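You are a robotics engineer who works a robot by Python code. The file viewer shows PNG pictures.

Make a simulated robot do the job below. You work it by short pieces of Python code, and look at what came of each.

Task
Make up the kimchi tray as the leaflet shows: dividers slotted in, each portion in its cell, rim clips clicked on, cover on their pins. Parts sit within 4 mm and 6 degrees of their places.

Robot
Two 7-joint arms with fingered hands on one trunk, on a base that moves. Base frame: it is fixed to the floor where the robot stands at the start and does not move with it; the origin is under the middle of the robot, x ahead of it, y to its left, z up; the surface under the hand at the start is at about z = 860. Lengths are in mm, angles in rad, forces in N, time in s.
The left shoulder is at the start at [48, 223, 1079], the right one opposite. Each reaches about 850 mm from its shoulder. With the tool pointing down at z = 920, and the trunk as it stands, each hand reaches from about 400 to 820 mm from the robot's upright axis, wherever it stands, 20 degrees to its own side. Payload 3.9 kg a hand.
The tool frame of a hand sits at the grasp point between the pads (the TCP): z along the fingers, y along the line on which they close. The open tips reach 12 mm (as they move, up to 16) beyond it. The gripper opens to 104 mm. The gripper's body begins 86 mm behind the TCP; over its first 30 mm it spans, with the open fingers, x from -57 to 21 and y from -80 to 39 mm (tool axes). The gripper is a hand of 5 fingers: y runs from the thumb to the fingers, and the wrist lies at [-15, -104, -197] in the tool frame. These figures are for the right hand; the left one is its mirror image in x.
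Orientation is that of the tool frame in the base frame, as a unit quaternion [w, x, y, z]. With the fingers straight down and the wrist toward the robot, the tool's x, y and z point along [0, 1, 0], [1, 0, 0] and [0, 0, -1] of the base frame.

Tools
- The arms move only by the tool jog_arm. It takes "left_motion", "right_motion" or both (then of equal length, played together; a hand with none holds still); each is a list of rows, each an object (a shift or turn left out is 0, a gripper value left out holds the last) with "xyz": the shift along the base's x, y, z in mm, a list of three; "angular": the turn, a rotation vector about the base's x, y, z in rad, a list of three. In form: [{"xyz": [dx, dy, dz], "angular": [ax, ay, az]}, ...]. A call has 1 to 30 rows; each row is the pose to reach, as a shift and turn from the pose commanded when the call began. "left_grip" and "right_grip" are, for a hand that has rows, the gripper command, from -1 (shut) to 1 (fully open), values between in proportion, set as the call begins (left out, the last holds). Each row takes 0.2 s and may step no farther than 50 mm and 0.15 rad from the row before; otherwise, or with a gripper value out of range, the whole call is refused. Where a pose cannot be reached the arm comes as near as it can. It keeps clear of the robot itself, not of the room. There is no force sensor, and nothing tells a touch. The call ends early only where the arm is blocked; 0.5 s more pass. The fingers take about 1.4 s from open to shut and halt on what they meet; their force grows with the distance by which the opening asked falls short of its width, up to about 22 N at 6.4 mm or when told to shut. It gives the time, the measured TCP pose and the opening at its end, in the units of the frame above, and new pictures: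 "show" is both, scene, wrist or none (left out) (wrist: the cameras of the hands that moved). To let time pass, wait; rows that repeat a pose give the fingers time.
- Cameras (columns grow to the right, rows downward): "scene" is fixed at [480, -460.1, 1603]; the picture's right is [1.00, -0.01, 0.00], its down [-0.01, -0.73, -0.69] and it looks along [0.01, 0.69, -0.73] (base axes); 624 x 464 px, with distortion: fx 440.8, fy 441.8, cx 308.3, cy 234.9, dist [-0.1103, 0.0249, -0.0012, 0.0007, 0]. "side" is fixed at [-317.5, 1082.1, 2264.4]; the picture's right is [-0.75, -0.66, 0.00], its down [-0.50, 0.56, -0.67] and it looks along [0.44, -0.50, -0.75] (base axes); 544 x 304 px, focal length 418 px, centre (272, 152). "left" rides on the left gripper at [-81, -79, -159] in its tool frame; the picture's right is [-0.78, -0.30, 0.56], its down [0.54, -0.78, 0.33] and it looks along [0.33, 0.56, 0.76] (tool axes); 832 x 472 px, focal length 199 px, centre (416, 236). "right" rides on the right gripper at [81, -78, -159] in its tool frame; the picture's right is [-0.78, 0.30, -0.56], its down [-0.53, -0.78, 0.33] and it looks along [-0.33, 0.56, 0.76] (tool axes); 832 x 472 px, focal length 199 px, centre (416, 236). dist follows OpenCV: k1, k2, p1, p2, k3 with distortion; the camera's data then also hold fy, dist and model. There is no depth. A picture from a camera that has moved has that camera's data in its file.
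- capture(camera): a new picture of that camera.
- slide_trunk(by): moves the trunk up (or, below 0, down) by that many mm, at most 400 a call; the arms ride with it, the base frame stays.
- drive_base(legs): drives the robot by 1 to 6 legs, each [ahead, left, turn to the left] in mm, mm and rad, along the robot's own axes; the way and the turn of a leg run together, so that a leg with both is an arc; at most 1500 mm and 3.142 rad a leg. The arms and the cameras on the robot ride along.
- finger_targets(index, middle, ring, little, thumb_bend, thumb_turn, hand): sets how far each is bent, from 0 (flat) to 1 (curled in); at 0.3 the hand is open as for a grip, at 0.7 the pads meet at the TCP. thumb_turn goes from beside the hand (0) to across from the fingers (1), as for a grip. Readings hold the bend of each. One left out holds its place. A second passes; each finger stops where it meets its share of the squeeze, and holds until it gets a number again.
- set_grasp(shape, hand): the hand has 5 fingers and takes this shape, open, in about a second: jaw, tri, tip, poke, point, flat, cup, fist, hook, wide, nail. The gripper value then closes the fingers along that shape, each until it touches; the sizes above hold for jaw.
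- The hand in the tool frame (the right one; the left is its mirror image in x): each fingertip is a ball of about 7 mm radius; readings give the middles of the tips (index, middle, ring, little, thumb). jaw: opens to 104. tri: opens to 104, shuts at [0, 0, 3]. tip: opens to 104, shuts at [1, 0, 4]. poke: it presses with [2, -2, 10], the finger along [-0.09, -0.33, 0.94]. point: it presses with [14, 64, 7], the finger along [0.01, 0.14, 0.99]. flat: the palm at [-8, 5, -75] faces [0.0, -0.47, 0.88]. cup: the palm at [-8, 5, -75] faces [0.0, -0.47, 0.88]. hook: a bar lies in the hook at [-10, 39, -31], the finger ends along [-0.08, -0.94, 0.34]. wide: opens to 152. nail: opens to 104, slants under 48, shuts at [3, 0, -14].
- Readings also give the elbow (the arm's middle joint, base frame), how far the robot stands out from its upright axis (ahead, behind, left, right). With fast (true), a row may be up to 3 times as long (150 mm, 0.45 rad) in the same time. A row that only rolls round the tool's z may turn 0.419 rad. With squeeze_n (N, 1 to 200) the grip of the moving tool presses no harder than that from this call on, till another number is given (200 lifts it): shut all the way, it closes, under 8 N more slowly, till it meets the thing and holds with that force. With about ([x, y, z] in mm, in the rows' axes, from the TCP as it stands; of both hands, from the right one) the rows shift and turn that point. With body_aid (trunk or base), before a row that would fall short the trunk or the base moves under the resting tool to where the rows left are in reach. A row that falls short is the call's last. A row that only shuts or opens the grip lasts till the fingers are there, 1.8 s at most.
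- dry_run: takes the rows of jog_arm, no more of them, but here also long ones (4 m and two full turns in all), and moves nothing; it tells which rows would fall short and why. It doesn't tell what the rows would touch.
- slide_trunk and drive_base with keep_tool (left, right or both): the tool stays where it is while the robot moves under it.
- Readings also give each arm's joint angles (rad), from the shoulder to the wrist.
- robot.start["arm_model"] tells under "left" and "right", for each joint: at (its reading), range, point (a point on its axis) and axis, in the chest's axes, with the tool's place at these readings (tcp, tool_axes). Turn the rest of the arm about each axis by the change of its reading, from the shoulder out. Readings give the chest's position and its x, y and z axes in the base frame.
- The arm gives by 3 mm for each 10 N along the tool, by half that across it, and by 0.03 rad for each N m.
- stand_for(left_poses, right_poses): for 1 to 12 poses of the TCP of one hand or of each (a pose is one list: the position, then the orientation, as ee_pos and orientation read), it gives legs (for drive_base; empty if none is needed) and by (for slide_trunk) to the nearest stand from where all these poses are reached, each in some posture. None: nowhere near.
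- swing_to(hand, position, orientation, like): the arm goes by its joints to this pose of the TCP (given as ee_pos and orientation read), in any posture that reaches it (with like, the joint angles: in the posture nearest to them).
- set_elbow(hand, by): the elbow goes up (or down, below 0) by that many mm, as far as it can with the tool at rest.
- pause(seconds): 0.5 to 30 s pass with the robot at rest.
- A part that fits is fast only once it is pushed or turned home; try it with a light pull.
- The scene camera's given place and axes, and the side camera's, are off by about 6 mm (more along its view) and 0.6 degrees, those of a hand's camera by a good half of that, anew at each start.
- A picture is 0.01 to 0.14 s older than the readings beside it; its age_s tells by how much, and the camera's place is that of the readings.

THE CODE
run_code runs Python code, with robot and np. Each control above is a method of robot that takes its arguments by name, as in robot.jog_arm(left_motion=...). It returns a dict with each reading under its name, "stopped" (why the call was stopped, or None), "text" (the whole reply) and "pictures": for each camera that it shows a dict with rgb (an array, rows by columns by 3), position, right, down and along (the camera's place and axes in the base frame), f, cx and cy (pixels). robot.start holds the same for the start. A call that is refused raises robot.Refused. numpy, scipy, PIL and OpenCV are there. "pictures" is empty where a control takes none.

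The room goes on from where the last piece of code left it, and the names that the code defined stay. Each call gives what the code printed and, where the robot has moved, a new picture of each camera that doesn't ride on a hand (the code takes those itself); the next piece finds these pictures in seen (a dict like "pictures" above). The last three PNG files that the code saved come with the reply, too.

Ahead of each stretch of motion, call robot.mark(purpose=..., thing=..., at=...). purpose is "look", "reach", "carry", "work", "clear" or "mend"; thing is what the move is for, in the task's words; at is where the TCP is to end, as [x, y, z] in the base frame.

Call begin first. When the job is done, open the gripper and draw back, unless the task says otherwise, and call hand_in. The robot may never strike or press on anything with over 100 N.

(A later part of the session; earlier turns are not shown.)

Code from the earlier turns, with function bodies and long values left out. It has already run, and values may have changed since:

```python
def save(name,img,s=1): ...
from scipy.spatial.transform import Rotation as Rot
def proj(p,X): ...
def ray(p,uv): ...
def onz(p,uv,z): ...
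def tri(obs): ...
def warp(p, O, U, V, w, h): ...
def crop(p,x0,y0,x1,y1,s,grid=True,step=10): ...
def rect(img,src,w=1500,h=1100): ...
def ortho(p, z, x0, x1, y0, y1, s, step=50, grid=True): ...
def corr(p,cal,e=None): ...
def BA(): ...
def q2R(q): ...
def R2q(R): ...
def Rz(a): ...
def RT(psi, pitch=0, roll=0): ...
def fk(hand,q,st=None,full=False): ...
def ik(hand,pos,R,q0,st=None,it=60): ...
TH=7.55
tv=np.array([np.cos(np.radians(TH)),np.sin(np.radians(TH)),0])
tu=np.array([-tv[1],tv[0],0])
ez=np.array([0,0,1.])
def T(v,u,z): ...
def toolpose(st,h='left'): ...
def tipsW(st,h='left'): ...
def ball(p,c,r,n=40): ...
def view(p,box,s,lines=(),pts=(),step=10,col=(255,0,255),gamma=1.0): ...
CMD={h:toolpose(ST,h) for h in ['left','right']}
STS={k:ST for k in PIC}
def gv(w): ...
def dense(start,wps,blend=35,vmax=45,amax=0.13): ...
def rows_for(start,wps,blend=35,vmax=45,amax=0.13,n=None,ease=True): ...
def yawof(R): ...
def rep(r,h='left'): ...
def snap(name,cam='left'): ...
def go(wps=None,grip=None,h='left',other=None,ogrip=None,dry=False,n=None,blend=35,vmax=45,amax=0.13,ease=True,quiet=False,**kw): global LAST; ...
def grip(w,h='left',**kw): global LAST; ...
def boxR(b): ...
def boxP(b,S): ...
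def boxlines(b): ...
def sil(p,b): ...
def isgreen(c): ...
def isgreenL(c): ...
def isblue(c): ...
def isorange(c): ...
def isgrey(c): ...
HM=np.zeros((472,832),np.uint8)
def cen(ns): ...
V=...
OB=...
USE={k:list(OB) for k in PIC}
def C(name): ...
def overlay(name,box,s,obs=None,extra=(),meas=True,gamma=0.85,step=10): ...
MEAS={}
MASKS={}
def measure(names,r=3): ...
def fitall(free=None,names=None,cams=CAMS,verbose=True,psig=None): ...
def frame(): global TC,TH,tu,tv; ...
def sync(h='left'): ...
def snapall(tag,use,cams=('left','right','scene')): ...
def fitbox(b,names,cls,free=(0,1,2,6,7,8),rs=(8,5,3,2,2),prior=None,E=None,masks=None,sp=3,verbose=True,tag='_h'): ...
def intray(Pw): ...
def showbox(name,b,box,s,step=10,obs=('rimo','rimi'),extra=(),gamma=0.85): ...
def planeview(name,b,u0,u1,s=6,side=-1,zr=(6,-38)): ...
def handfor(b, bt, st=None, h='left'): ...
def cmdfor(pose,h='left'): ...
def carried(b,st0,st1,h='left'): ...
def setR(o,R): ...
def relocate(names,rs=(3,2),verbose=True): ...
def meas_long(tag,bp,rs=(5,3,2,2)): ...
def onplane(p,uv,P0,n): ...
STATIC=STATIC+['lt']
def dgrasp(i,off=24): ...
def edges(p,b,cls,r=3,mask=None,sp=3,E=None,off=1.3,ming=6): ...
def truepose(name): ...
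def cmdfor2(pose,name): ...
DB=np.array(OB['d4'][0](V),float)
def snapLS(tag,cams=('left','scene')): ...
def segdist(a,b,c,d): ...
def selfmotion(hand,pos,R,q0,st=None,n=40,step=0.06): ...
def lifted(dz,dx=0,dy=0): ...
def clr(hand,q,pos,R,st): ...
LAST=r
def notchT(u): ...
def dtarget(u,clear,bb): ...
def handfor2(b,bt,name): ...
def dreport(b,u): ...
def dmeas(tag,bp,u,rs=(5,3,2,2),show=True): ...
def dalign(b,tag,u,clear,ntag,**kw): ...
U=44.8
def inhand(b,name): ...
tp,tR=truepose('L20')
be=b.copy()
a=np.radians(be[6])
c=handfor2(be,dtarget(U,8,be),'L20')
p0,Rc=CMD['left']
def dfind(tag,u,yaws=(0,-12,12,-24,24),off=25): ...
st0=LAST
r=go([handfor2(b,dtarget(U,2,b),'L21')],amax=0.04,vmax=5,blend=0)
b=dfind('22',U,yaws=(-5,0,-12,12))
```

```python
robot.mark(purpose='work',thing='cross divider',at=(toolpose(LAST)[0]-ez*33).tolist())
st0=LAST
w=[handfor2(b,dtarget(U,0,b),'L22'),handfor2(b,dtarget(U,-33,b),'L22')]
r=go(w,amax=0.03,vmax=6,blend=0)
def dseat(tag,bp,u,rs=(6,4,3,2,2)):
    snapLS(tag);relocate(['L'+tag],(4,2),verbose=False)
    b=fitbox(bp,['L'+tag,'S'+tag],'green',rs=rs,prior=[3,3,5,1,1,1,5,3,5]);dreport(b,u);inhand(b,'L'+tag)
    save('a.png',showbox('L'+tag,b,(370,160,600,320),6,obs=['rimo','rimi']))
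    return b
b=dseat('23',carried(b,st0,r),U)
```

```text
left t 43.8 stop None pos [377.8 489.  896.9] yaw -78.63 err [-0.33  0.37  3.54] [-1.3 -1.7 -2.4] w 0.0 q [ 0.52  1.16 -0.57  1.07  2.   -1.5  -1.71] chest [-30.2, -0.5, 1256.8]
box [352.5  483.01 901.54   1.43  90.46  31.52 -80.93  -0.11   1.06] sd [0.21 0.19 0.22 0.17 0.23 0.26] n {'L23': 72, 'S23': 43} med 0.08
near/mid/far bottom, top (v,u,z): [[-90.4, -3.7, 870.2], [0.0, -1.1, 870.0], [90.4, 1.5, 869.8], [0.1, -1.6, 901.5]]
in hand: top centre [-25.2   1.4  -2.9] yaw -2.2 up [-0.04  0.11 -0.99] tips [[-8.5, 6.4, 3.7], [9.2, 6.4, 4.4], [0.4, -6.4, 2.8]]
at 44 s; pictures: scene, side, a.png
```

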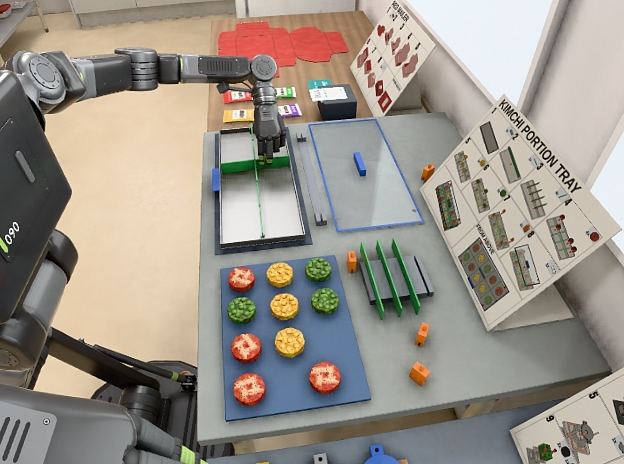

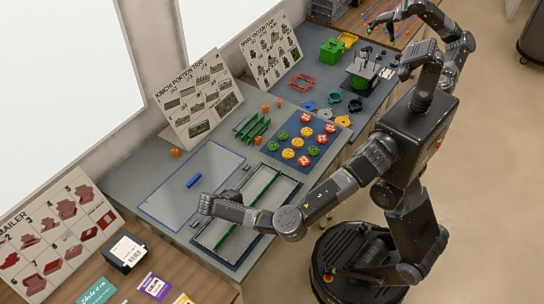

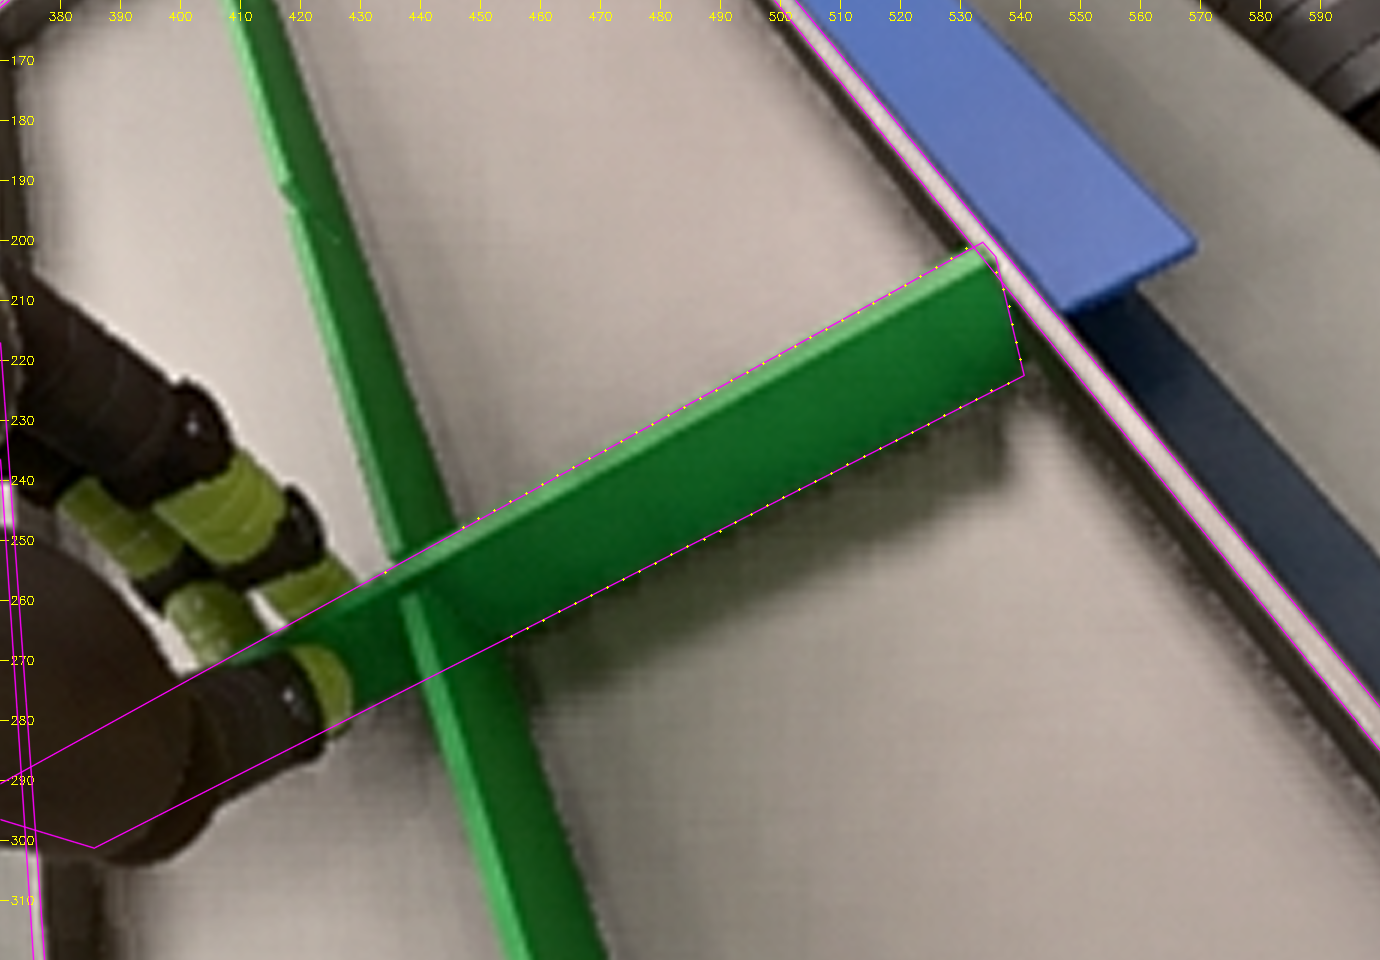

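```python
bt=b.copy();bt[6]=TH-90-0.3;bt[2]+=2
r=go([handfor2(b,bt,'L23')],amax=0.03,vmax=6,blend=0)
robot.mark(purpose='clear',thing='cross divider',at=(toolpose(LAST)[0]+ez*50).tolist())
r=grip(24)
b=dseat('24',b,U)
```

```text
left t 44.7 stop None pos [378.7 487.8 895.7] yaw -80.47 err [ 0.38 -0.    0.34] [-3.8 -3.4 -0.5] w 0.0 q [ 0.54  1.15 -0.58  1.06  1.99 -1.53 -1.73] chest [-29.9, -0.2, 1256.8]
left t 46.1 stop None pos [378.8 487.8 895.9] yaw -80.36 err [ 0.48 -0.    0.54] [-3.7 -3.3  1.5] w 25.1 q [ 0.54  1.15 -0.58  1.06  1.99 -1.53 -1.73] chest [-29.9, -0.2, 1256.8]
tips [[-8.6, 18.4, 3.9], [8.8, 18.3, 4.5], [25.3, -7.8, -57.0], [36.9, -8.5, -63.8], [0.1, -20.5, 3.3]]
box [352.28 483.07 901.53   1.43  90.46  31.52 -82.74   0.03  -0.89] sd [0.25 0.19 0.22 0.17 0.23 0.26] n {'L24': 73, 'S24': 43} med 0.08
near/mid/far bottom, top (v,u,z): [[-90.6, -1.8, 870.0], [-0.1, -2.0, 870.0], [90.3, -2.3, 870.1], [-0.1, -1.6, 901.5]]
in hand: top centre [-26.8   1.6  -5.6] yaw -2.4 up [-0.04  0.08 -1.  ] tips [[-8.6, 18.4, 3.9], [8.8, 18.3, 4.5], [0.1, -20.5, 3.3]]
at 46 s; pictures: scene, side, a.png
```

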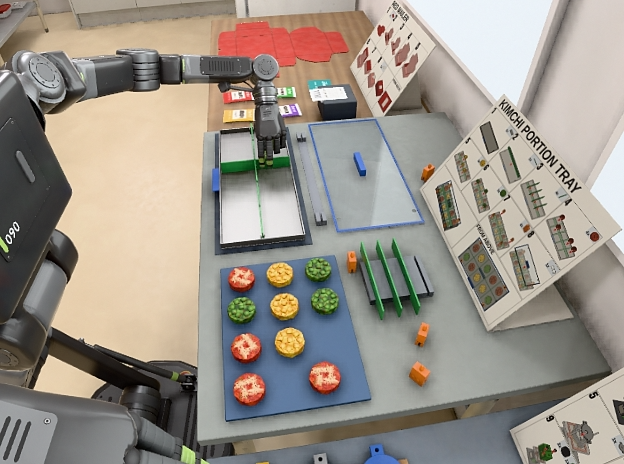

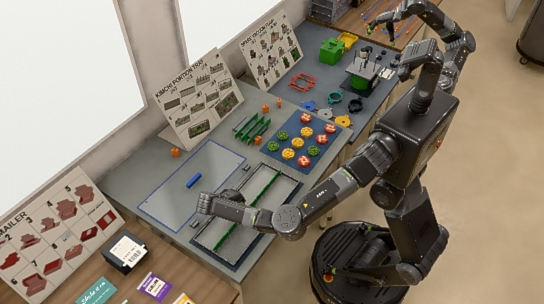

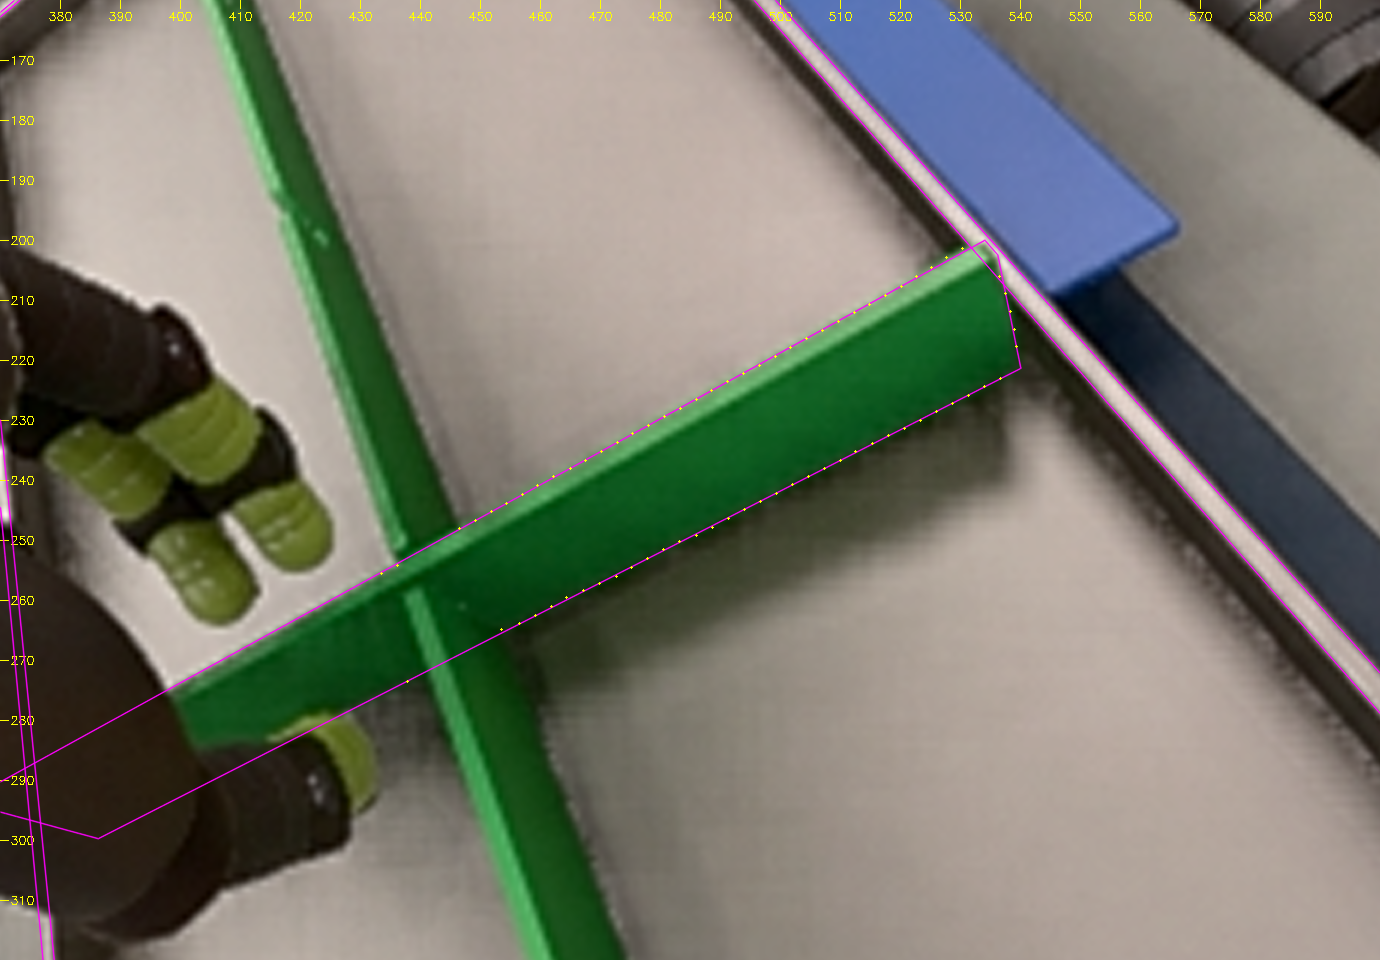

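```python
def addstatic(n,b,cls='green'):
    b=np.array(b,float).copy();OB[n]=(lambda V,b=b:list(b),cls);STATIC.append(n)
addstatic('x2',b)
def dreach(i,tag,off=24):
    g=dgrasp(i,off);p0,Rc=CMD['left'];Rg=RT(V['dth'])
    wl=[(p0+ez*55,Rc),(g+ez*62,Rg),(g+ez*26,Rg)]
    d=go(wl,dry=True,blend=22)
    if 'every row is in reach' not in d['text']: return None
    robot.mark(purpose='reach',thing='cross divider',at=g.tolist())
    r=go(wl,blend=22)
    p=snap('L'+tag);USE['L'+tag]=list(STATIC);MASKS['L'+tag]=HM
    relocate(['L'+tag],(4,2))
    save('a.png',overlay('L'+tag,(330,150,700,440),4,extra=[ball(C('L'+tag),c,7) for c in tipsW(LAST)],step=20))
    return g
g=dreach(3,'25')
```

```text
15 rows: every row is in reach
left fingertips at the last pose, as now bent (base frame): [[703.0, 128.0, 916.0], [700.0, 146.0, 916.0], [671.0, 158.0, 977.0], [670.0, 170.0, 984.0], [663.0, 132.0, 917.0]]
left t 50.2 stop None pos [683.2 133.6 919.1] yaw 7.22 err [ 0.63 -0.68 -0.45] [ 1.3  1.5 -2.1] w 25.7 q [ 1.1   0.2  -0.98  0.86  0.49 -1.1   0.73] chest [-27.0, -3.0, 1255.5]

L25 500 med 0.21 [-0.43  0.82  0.63  0.47 -0.12  1.54]
at 50 s; pictures: scene, side, a.png
```

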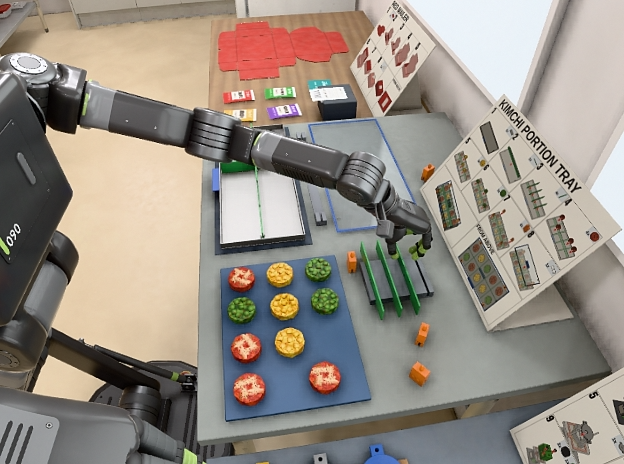

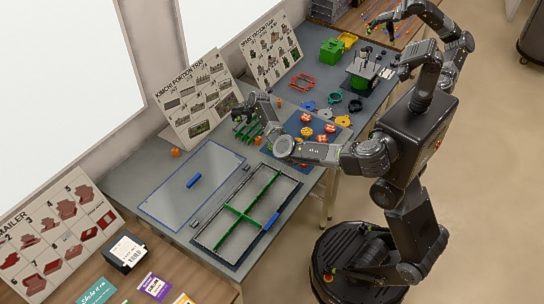

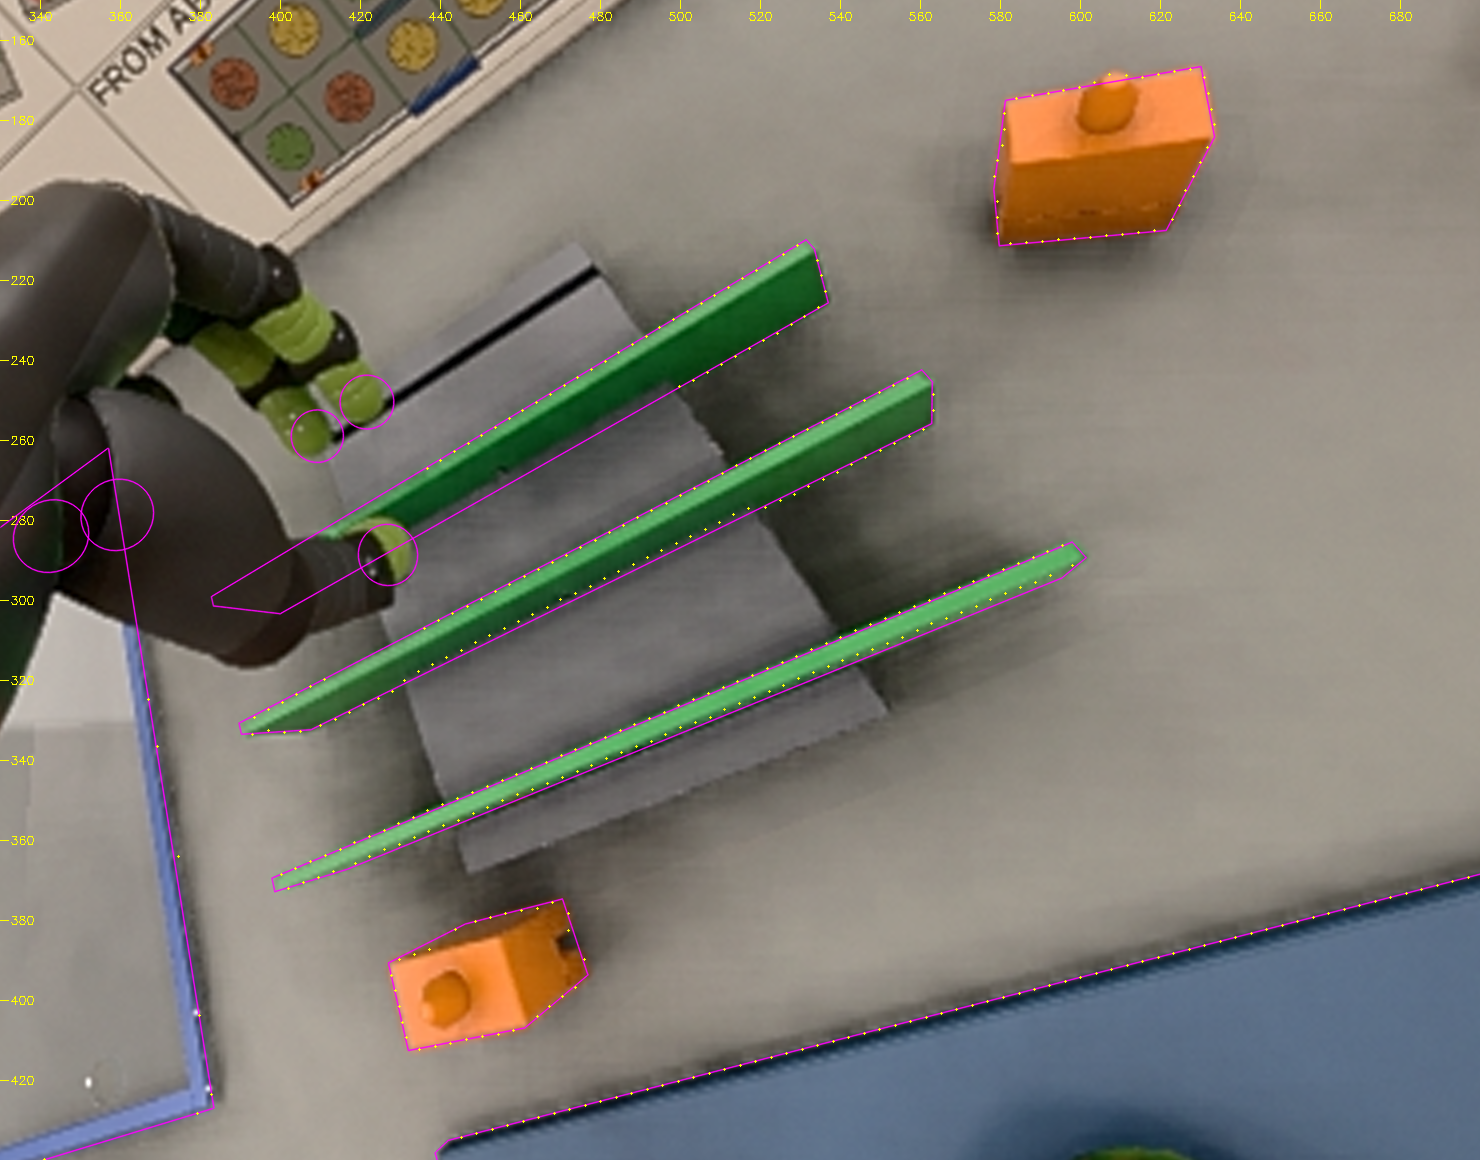

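```python
def dpick(i,tag,off=24):
    g=dgrasp(i,off);c=cmdfor2((g,RT(V['dth'])),'L'+tag)
    r=go([c],vmax=14)
    r=grip(0,squeeze_n=9)
    STATIC.remove('d%d'%i)
def dexpect(u,clear,off=24,yaw=-2,roll=5.5):
    # hand pose for a divider that sits in the fingers as usual
    bt=dtarget(u,clear,np.array([0,0,0,V['dt'],V['du'],V['dh'],0,0,0.]))
    R=RT(TH-90-yaw,pitch=roll);return bt[:3]-R@np.array([-off,0,-6.3]),R
dpick(3,'25')
U=134.4
def dcarry(u,dry=False,seat=False,off=24):
    tgt=dexpect(u,7,off);p0,Rc=CMD['left']
    wl=[(p0+ez*70,Rc),(tgt[0]+ez*28,tgt[1]),tgt]+([(tgt[0]-ez*42,tgt[1])] if seat else [])
    if dry: return go(wl,dry=True,blend=22)
    robot.mark(purpose='carry',thing='cross divider',at=(tgt[0]-ez*39).tolist())
    return go(wl,blend=22)
d=dcarry(U,True,True)
```

```text
left t 51.0 stop None pos [682.  133.7 893.7] yaw 7.22 err [-0.49 -0.27  0.39] [ 3.1  2.9 -2.6] w 25.7 q [ 1.07  0.18 -0.98  0.81  0.48 -1.04  0.73] chest [-26.9, -3.2, 1255.5]
left t 52.7 stop None pos [682.1 134.  893.7] yaw 7.22 err [-0.39  0.03  0.39] [ 3.1  2.9 -2.6] w 0.0 q [ 1.07  0.18 -0.98  0.81  0.48 -1.04  0.74] chest [-26.9, -3.2, 1255.5]
tips [[-7.8, 7.5, 4.0], [8.9, 5.9, 3.6], [25.7, -7.0, -56.2], [36.0, -8.5, -62.2], [0.2, -8.2, 3.9]]
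17 rows: every row is in reach
left fingertips at the last pose, as now bent (base frame): [[358.0, 568.0, 888.0], [374.0, 572.0, 888.0], [387.0, 593.0, 947.0], [398.0, 596.0, 953.0], [363.0, 583.0, 888.0]]
at 53 s; pictures: scene, side
```

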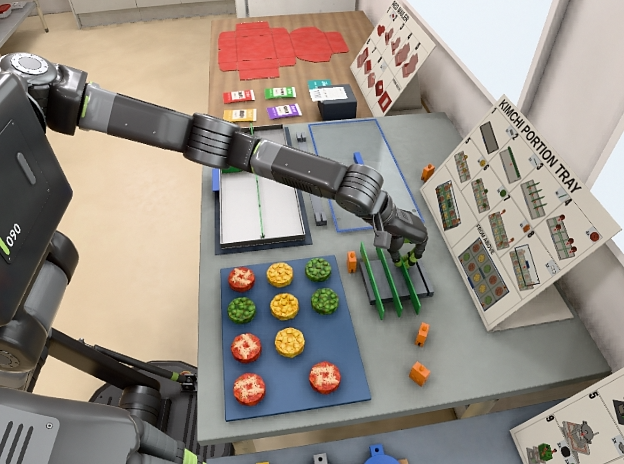

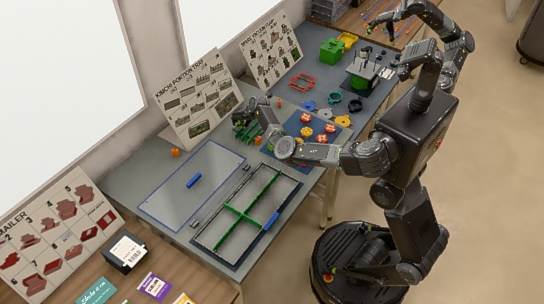

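```python
r=dcarry(U)
b=dfind('26',U)
```

```text
left t 57.1 stop None pos [365.3 576.8 934.9] yaw -80.47 err [ 0.9  -0.01  1.68] [-2.2 -2.2  2. ] w 0.0 q [ 0.76  1.14 -0.59  0.68  1.89 -1.78 -1.97] chest [-29.7, 1.3, 1255.7]
box [341.7  572.28 940.24   1.43  90.46  31.52 -78.21   0.29  -3.8 ] sd [0.23 0.21 0.21 0.18 0.23 0.28] n {'L26': 71, 'S26': 43} med 0.07
near/mid/far bottom, top (v,u,z): [[-89.0, -10.3, 908.3], [1.2, -3.4, 908.8], [91.4, 3.5, 909.2], [0.9, -1.3, 940.2]]
in hand: top centre [-23.3   0.9  -5. ] yaw 2.3 up [-0.01  0.03 -1.  ] tips [[-9.6, 7.0, 4.2], [8.9, 5.9, 3.6], [0.2, -8.2, 3.9]]
at 57 s; pictures: scene, side, a.png
```

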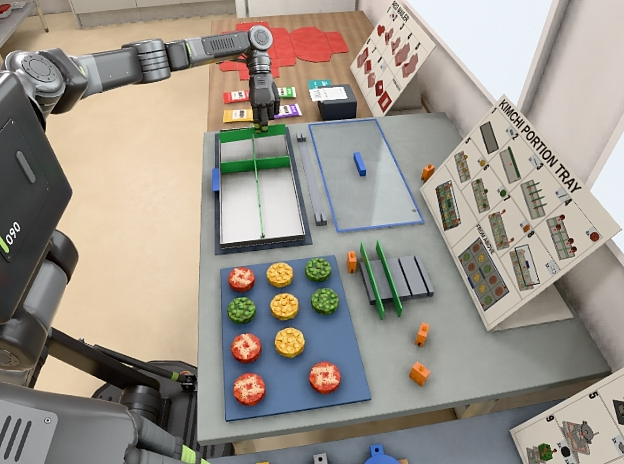

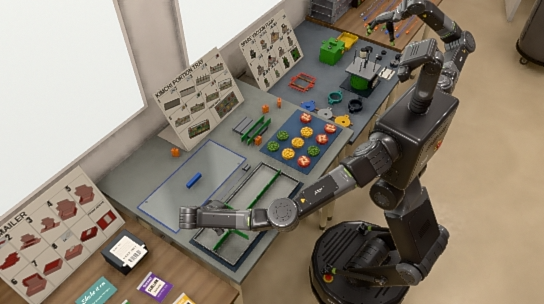

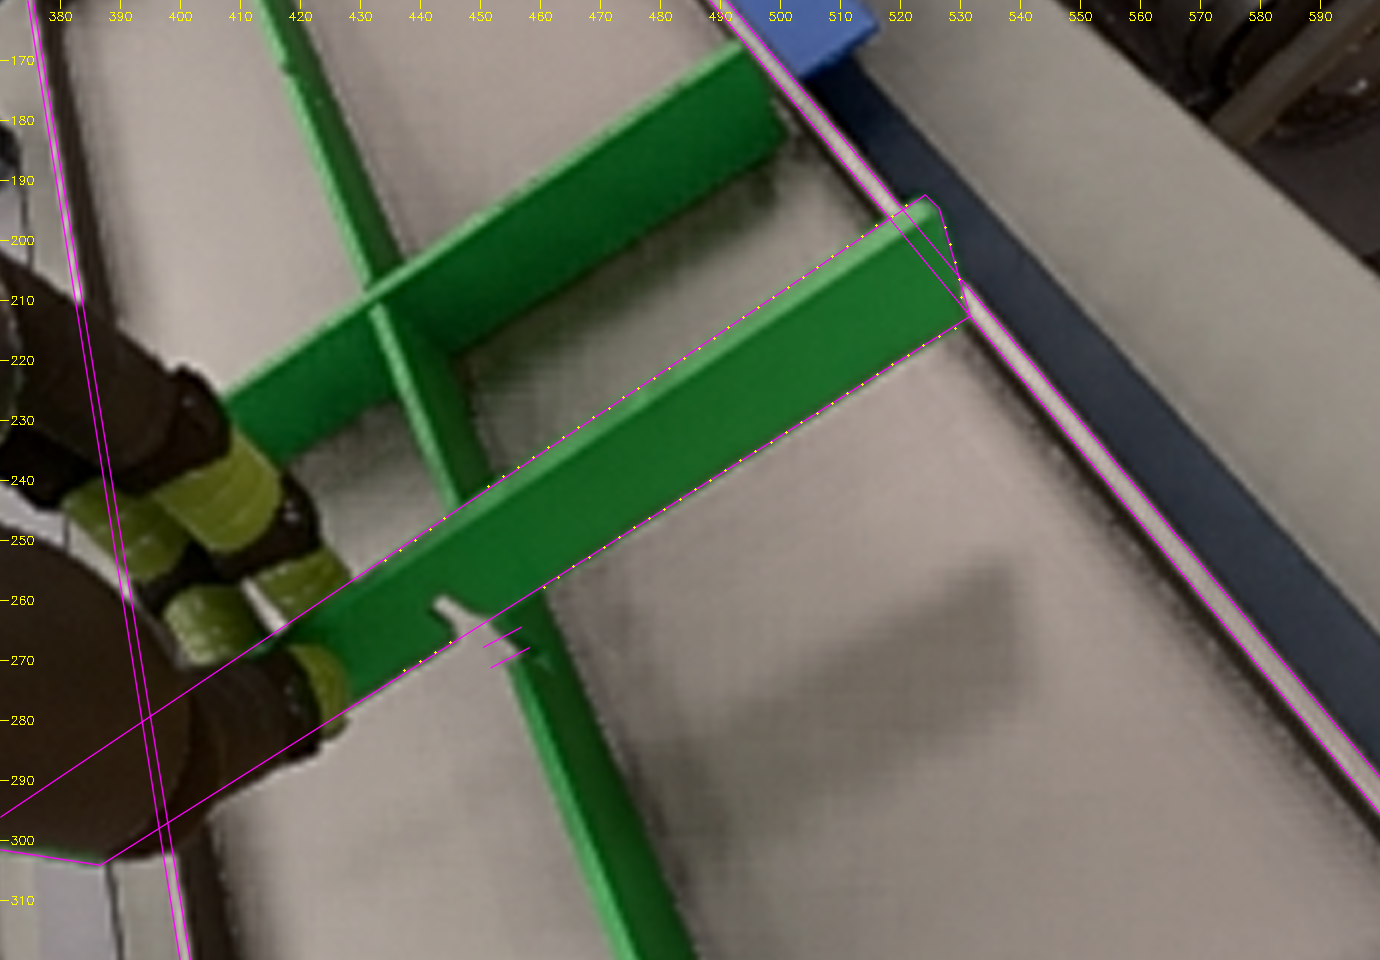

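```python
U=134.4-1.2
r=go([handfor2(b,dtarget(U,2,b),'L26')],amax=0.04,vmax=5,blend=0)
b=dfind('27',U,yaws=(2,-5,-12,12))
```

```text
left t 58.2 stop None pos [364.7 575.5 928.4] yaw -84.84 err [1.03 0.1  1.07] [-5.7 -2.6  1.3] w 0.0 q [ 0.76  1.14 -0.61  0.73  1.83 -1.77 -2.  ] chest [-29.8, 1.2, 1255.7]
box [340.54 572.68 934.35   1.43  90.46  31.52 -83.9   -0.84   0.5 ] sd [0.21 0.2  0.24 0.17 0.25 0.27] n {'L27': 75, 'S27': 44} med 0.08
near/mid/far bottom, top (v,u,z): [[-91.1, 2.8, 904.2], [-0.6, 0.7, 902.8], [89.8, -1.4, 901.5], [-0.2, 0.4, 934.4]]
in hand: top centre [-23.3   1.2  -6.1] yaw 1.0 up [ 0.01  0.04 -1.  ] tips [[-9.6, 7.0, 4.2], [8.9, 5.9, 3.6], [0.2, -8.2, 3.9]]
at 58 s; pictures: scene, side, a.png
```

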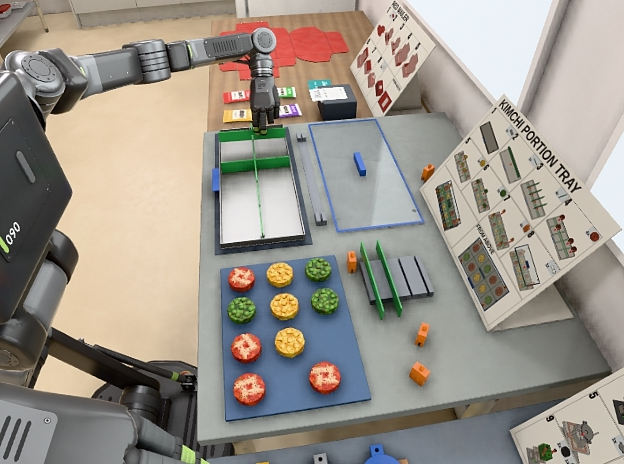

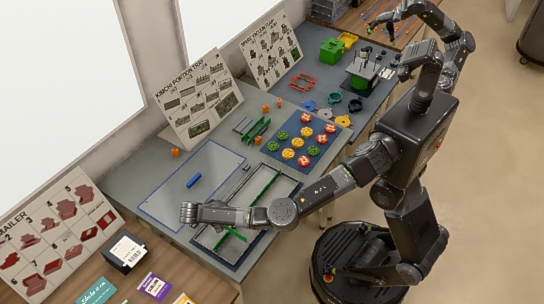

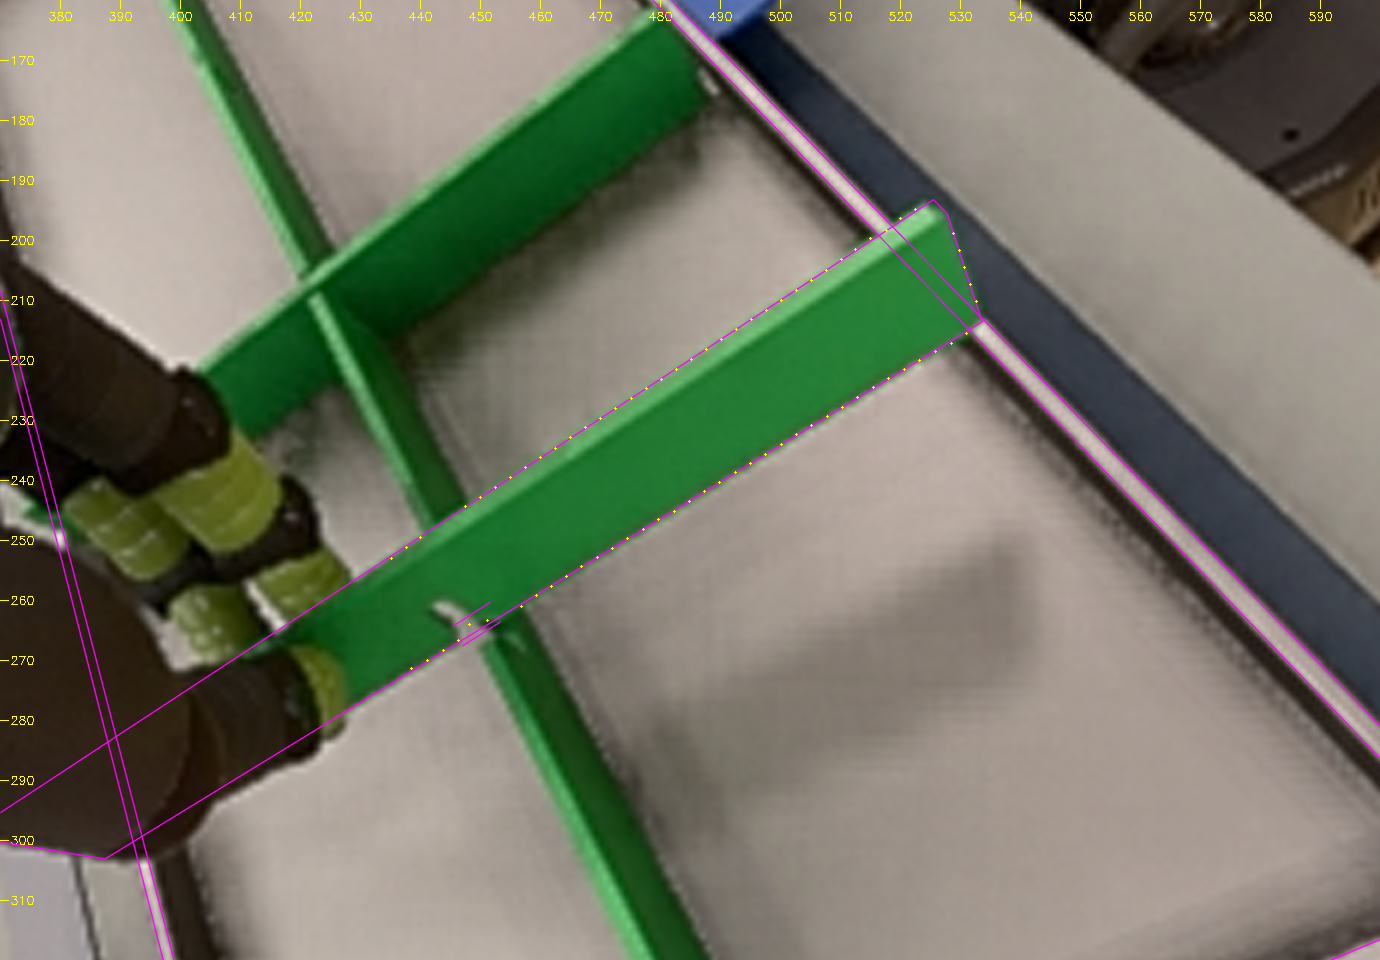

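```python
def dinsert(b,tag,u,ntag):
    robot.mark(purpose='work',thing='cross divider',at=(toolpose(LAST)[0]-ez*33).tolist())
    st0=LAST
    w=[handfor2(b,dtarget(u,0,b),'L'+tag),handfor2(b,dtarget(u,-33,b),'L'+tag)]
    d=robot.dry_run(left_motion=rows_for(CMD['left'],w,0,6,0.03))
    if 'every row is in reach' not in d['text']: print(d['text']);return b
    r=go(w,amax=0.03,vmax=6,blend=0)
    return dseat(ntag,carried(b,st0,r),u)
b=dinsert(b,'27',U,'28')
```

```text
left t 60.1 stop None pos [364.8 574.9 894.7] yaw -83.81 err [ 0.87 -0.61  1.89] [-0.1 -0.8 -3.6] w 0.0 q [ 0.74  1.11 -0.66  0.66  1.87 -1.7  -2.06] chest [-30.1, 0.8, 1256.0]
box [340.9  571.42 901.54   1.43  90.46  31.52 -82.98   0.26   2.44] sd [0.25 0.21 0.26 0.18 0.26 0.27] n {'L28': 71, 'S28': 41} med 0.09
near/mid/far bottom, top (v,u,z): [[-90.3, 1.1, 869.6], [0.2, 0.5, 870.1], [90.6, -0.2, 870.5], [0.0, -0.9, 901.5]]
in hand: top centre [-23.7   1.1  -6.3] yaw 0.8 up [ 0.    0.08 -1.  ] tips [[-8.3, 6.8, 3.7], [8.9, 5.9, 3.6], [0.2, -8.2, 3.9]]
at 60 s; pictures: scene, side, a.png
```

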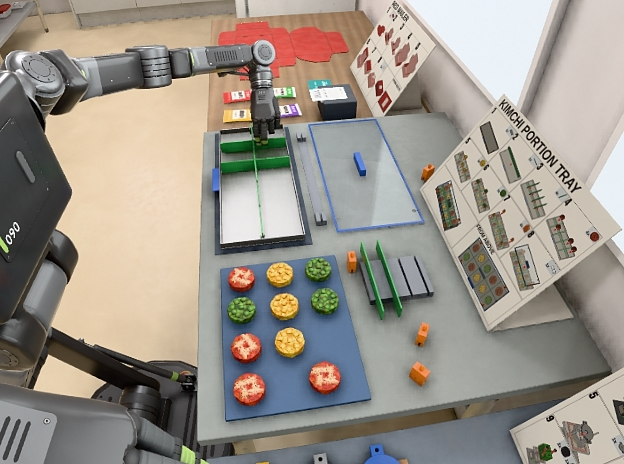

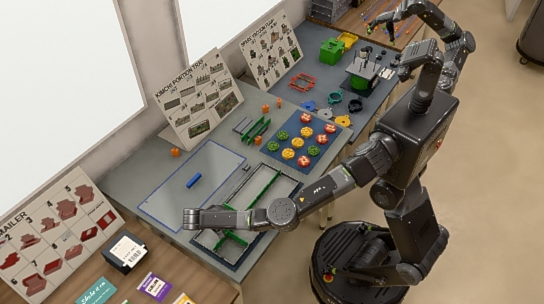

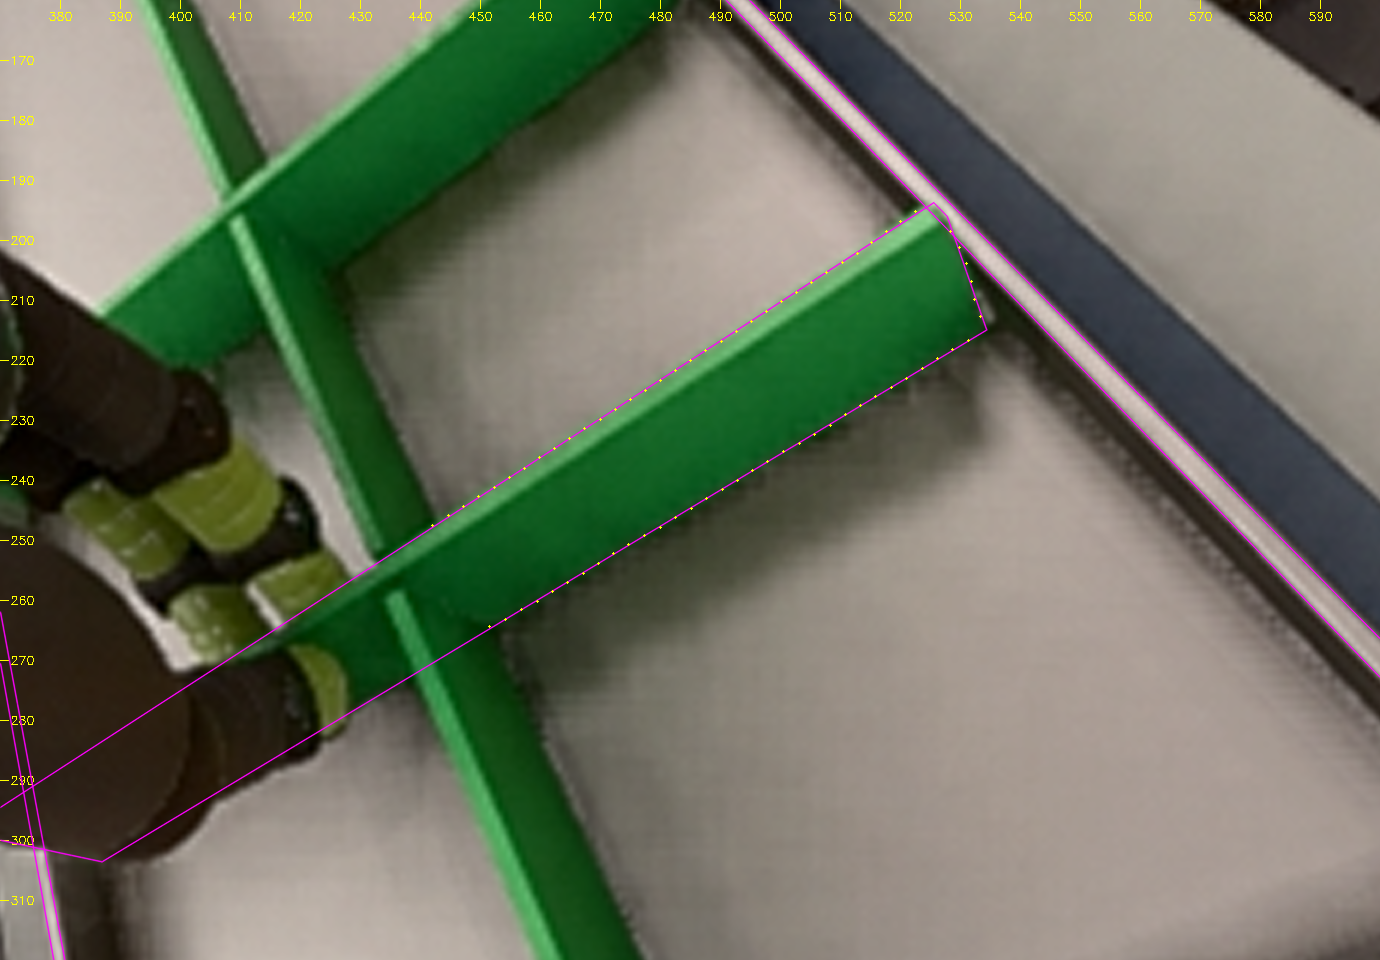

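```python
robot.mark(purpose='clear',thing='cross divider',at=(toolpose(LAST)[0]+ez*50).tolist())
r=grip(24)
b=dseat('29',b,U);addstatic('x1',b)
g=dreach(2,'30')
```

```text
left t 61.8 stop None pos [365.1 574.4 893.8] yaw -83.81 err [ 1.17 -1.11  0.99] [-0.1 -0.8 -3.6] w 24.2 q [ 0.74  1.11 -0.66  0.66  1.87 -1.7  -2.06] chest [-29.8, 1.2, 1255.9]
tips [[-9.5, 19.0, 4.4], [9.7, 19.3, 3.7], [25.4, -6.7, -56.2], [37.3, -7.5, -62.4], [0.0, -19.7, 2.8]]
box [340.59 572.51 901.48   1.43  90.46  31.52 -82.85   0.21   0.53] sd [0.27 0.21 0.27 0.18 0.28 0.26] n {'L29': 71, 'S29': 39} med 0.10
near/mid/far bottom, top (v,u,z): [[-90.5, 1.0, 869.6], [-0.0, 0.5, 870.0], [90.4, 0.1, 870.3], [-0.2, 0.2, 901.5]]
in hand: top centre [-24.7  -0.4  -8.2] yaw 1.0 up [ 0.01  0.05 -1.  ] tips [[-9.5, 19.0, 4.4], [9.7, 19.3, 3.7], [0.0, -19.7, 2.8]]
16 rows: every row is in reach
left fingertips at the last pose, as now bent (base frame): [[667.0, 123.0, 916.0], [665.0, 141.0, 916.0], [637.0, 153.0, 976.0], [635.0, 165.0, 983.0], [627.0, 127.0, 916.0]]
left t 66.1 stop None pos [647.5 128.7 917.4] yaw 7.06 err [ 0.49 -0.89 -2.15] [ 1.1  4.3 -4.9] w 24.3 q [ 1.02  0.28 -0.98  1.12  0.46 -1.21  0.82] chest [-27.7, -1.9, 1255.5]

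L30 392 med 0.23 [-1.21  0.15  0.67 -0.51  0.7   0.74]
at 66 s; pictures: scene, side, a.png
```

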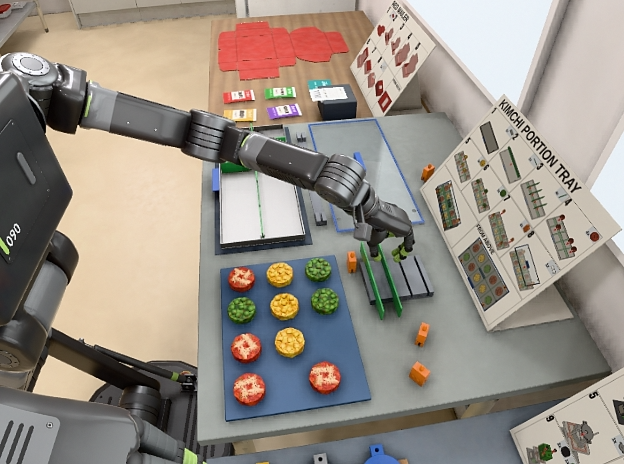

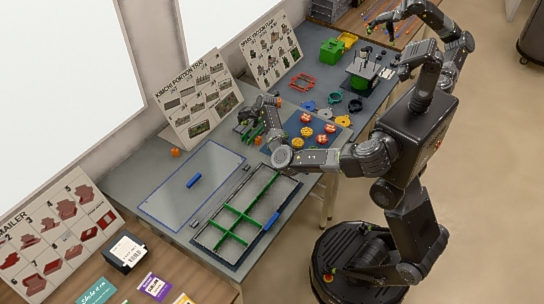

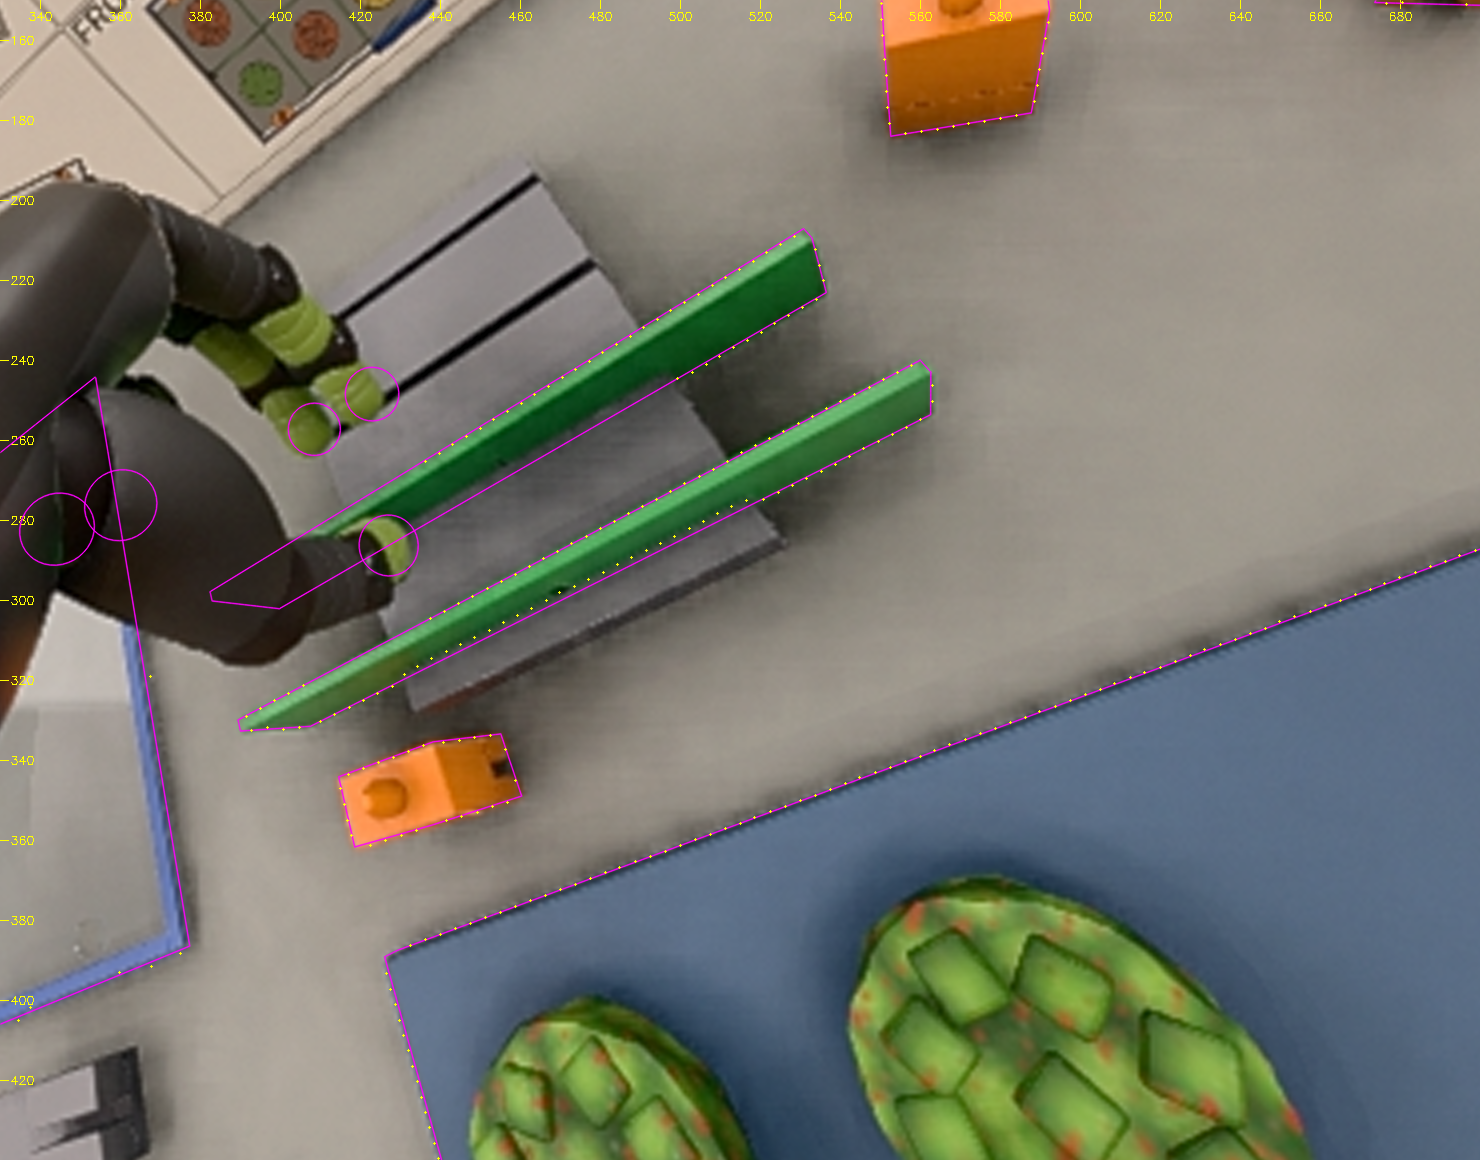

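```python
def dexpect(u,clear,off=24,yaw=0.5,roll=3):
    bt=dtarget(u,clear,np.array([0,0,0,V['dt'],V['du'],V['dh'],0,0,0.]))
    R=RT(TH-90-yaw,pitch=roll);return bt[:3]-R@np.array([-off+0.5,1,-6.3]),R
dpick(2,'30')
U=-44.8-1.0
d=dcarry(U,True,True)
if 'every row is in reach' in d['text']:
    r=dcarry(U)
    b=dfind('31',U)
```

```text
left t 66.9 stop None pos [647.5 130.  893.2] yaw 7.54 err [-0.41 -0.36 -1.91] [ 3.8 -0.4 -0.5] w 24.3 q [ 0.99  0.27 -0.98  1.07  0.42 -1.15  0.84] chest [-27.6, -2.0, 1255.5]
left t 68.4 stop None pos [647.5 130.3 893.7] yaw 7.54 err [-0.41 -0.06 -1.41] [ 3.8 -0.4 -0.5] w 0.1 q [ 0.99  0.27 -0.98  1.07  0.42 -1.15  0.84] chest [-27.7, -2.0, 1255.5]
tips [[-8.7, 6.3, 3.5], [8.5, 5.3, 3.4], [24.9, -7.3, -56.4], [36.3, -7.9, -61.6], [0.0, -9.2, 2.6]]
17 rows: every row is in reach
left fingertips at the last pose, as now bent (base frame): [[379.0, 391.0, 887.0], [396.0, 394.0, 887.0], [411.0, 411.0, 947.0], [422.0, 414.0, 953.0], [386.0, 407.0, 888.0]]
left t 72.7 stop None pos [386.  397.9 932.5] yaw -83.11 err [-1.17 -0.39 -0.65] [-1.9  3.  -0.9] w 0.1 q [ 0.56  1.23 -0.67  1.47  2.   -1.34 -1.46] chest [-30.0, 0.4, 1255.0]
box [360.34 395.41 938.3    1.43  90.46  31.52 -79.92   0.48  -1.85] sd [0.24 0.21 0.25 0.18 0.26 0.28] n {'L31': 75, 'S31': 31} med 0.06
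near/mid/far bottom, top (v,u,z): [[-93.5, -4.1, 906.0], [-3.2, 0.1, 906.8], [87.2, 4.3, 907.5], [-3.5, 1.1, 938.3]]
in hand: top centre [-25.6  -0.2  -5.6] yaw 3.3 up [-0.01  0.02 -1.  ] tips [[-8.7, 6.3, 3.5], [7.7, 6.0, 4.6], [-0.5, -8.0, 2.8]]
at 73 s; pictures: scene, side, a.png
```

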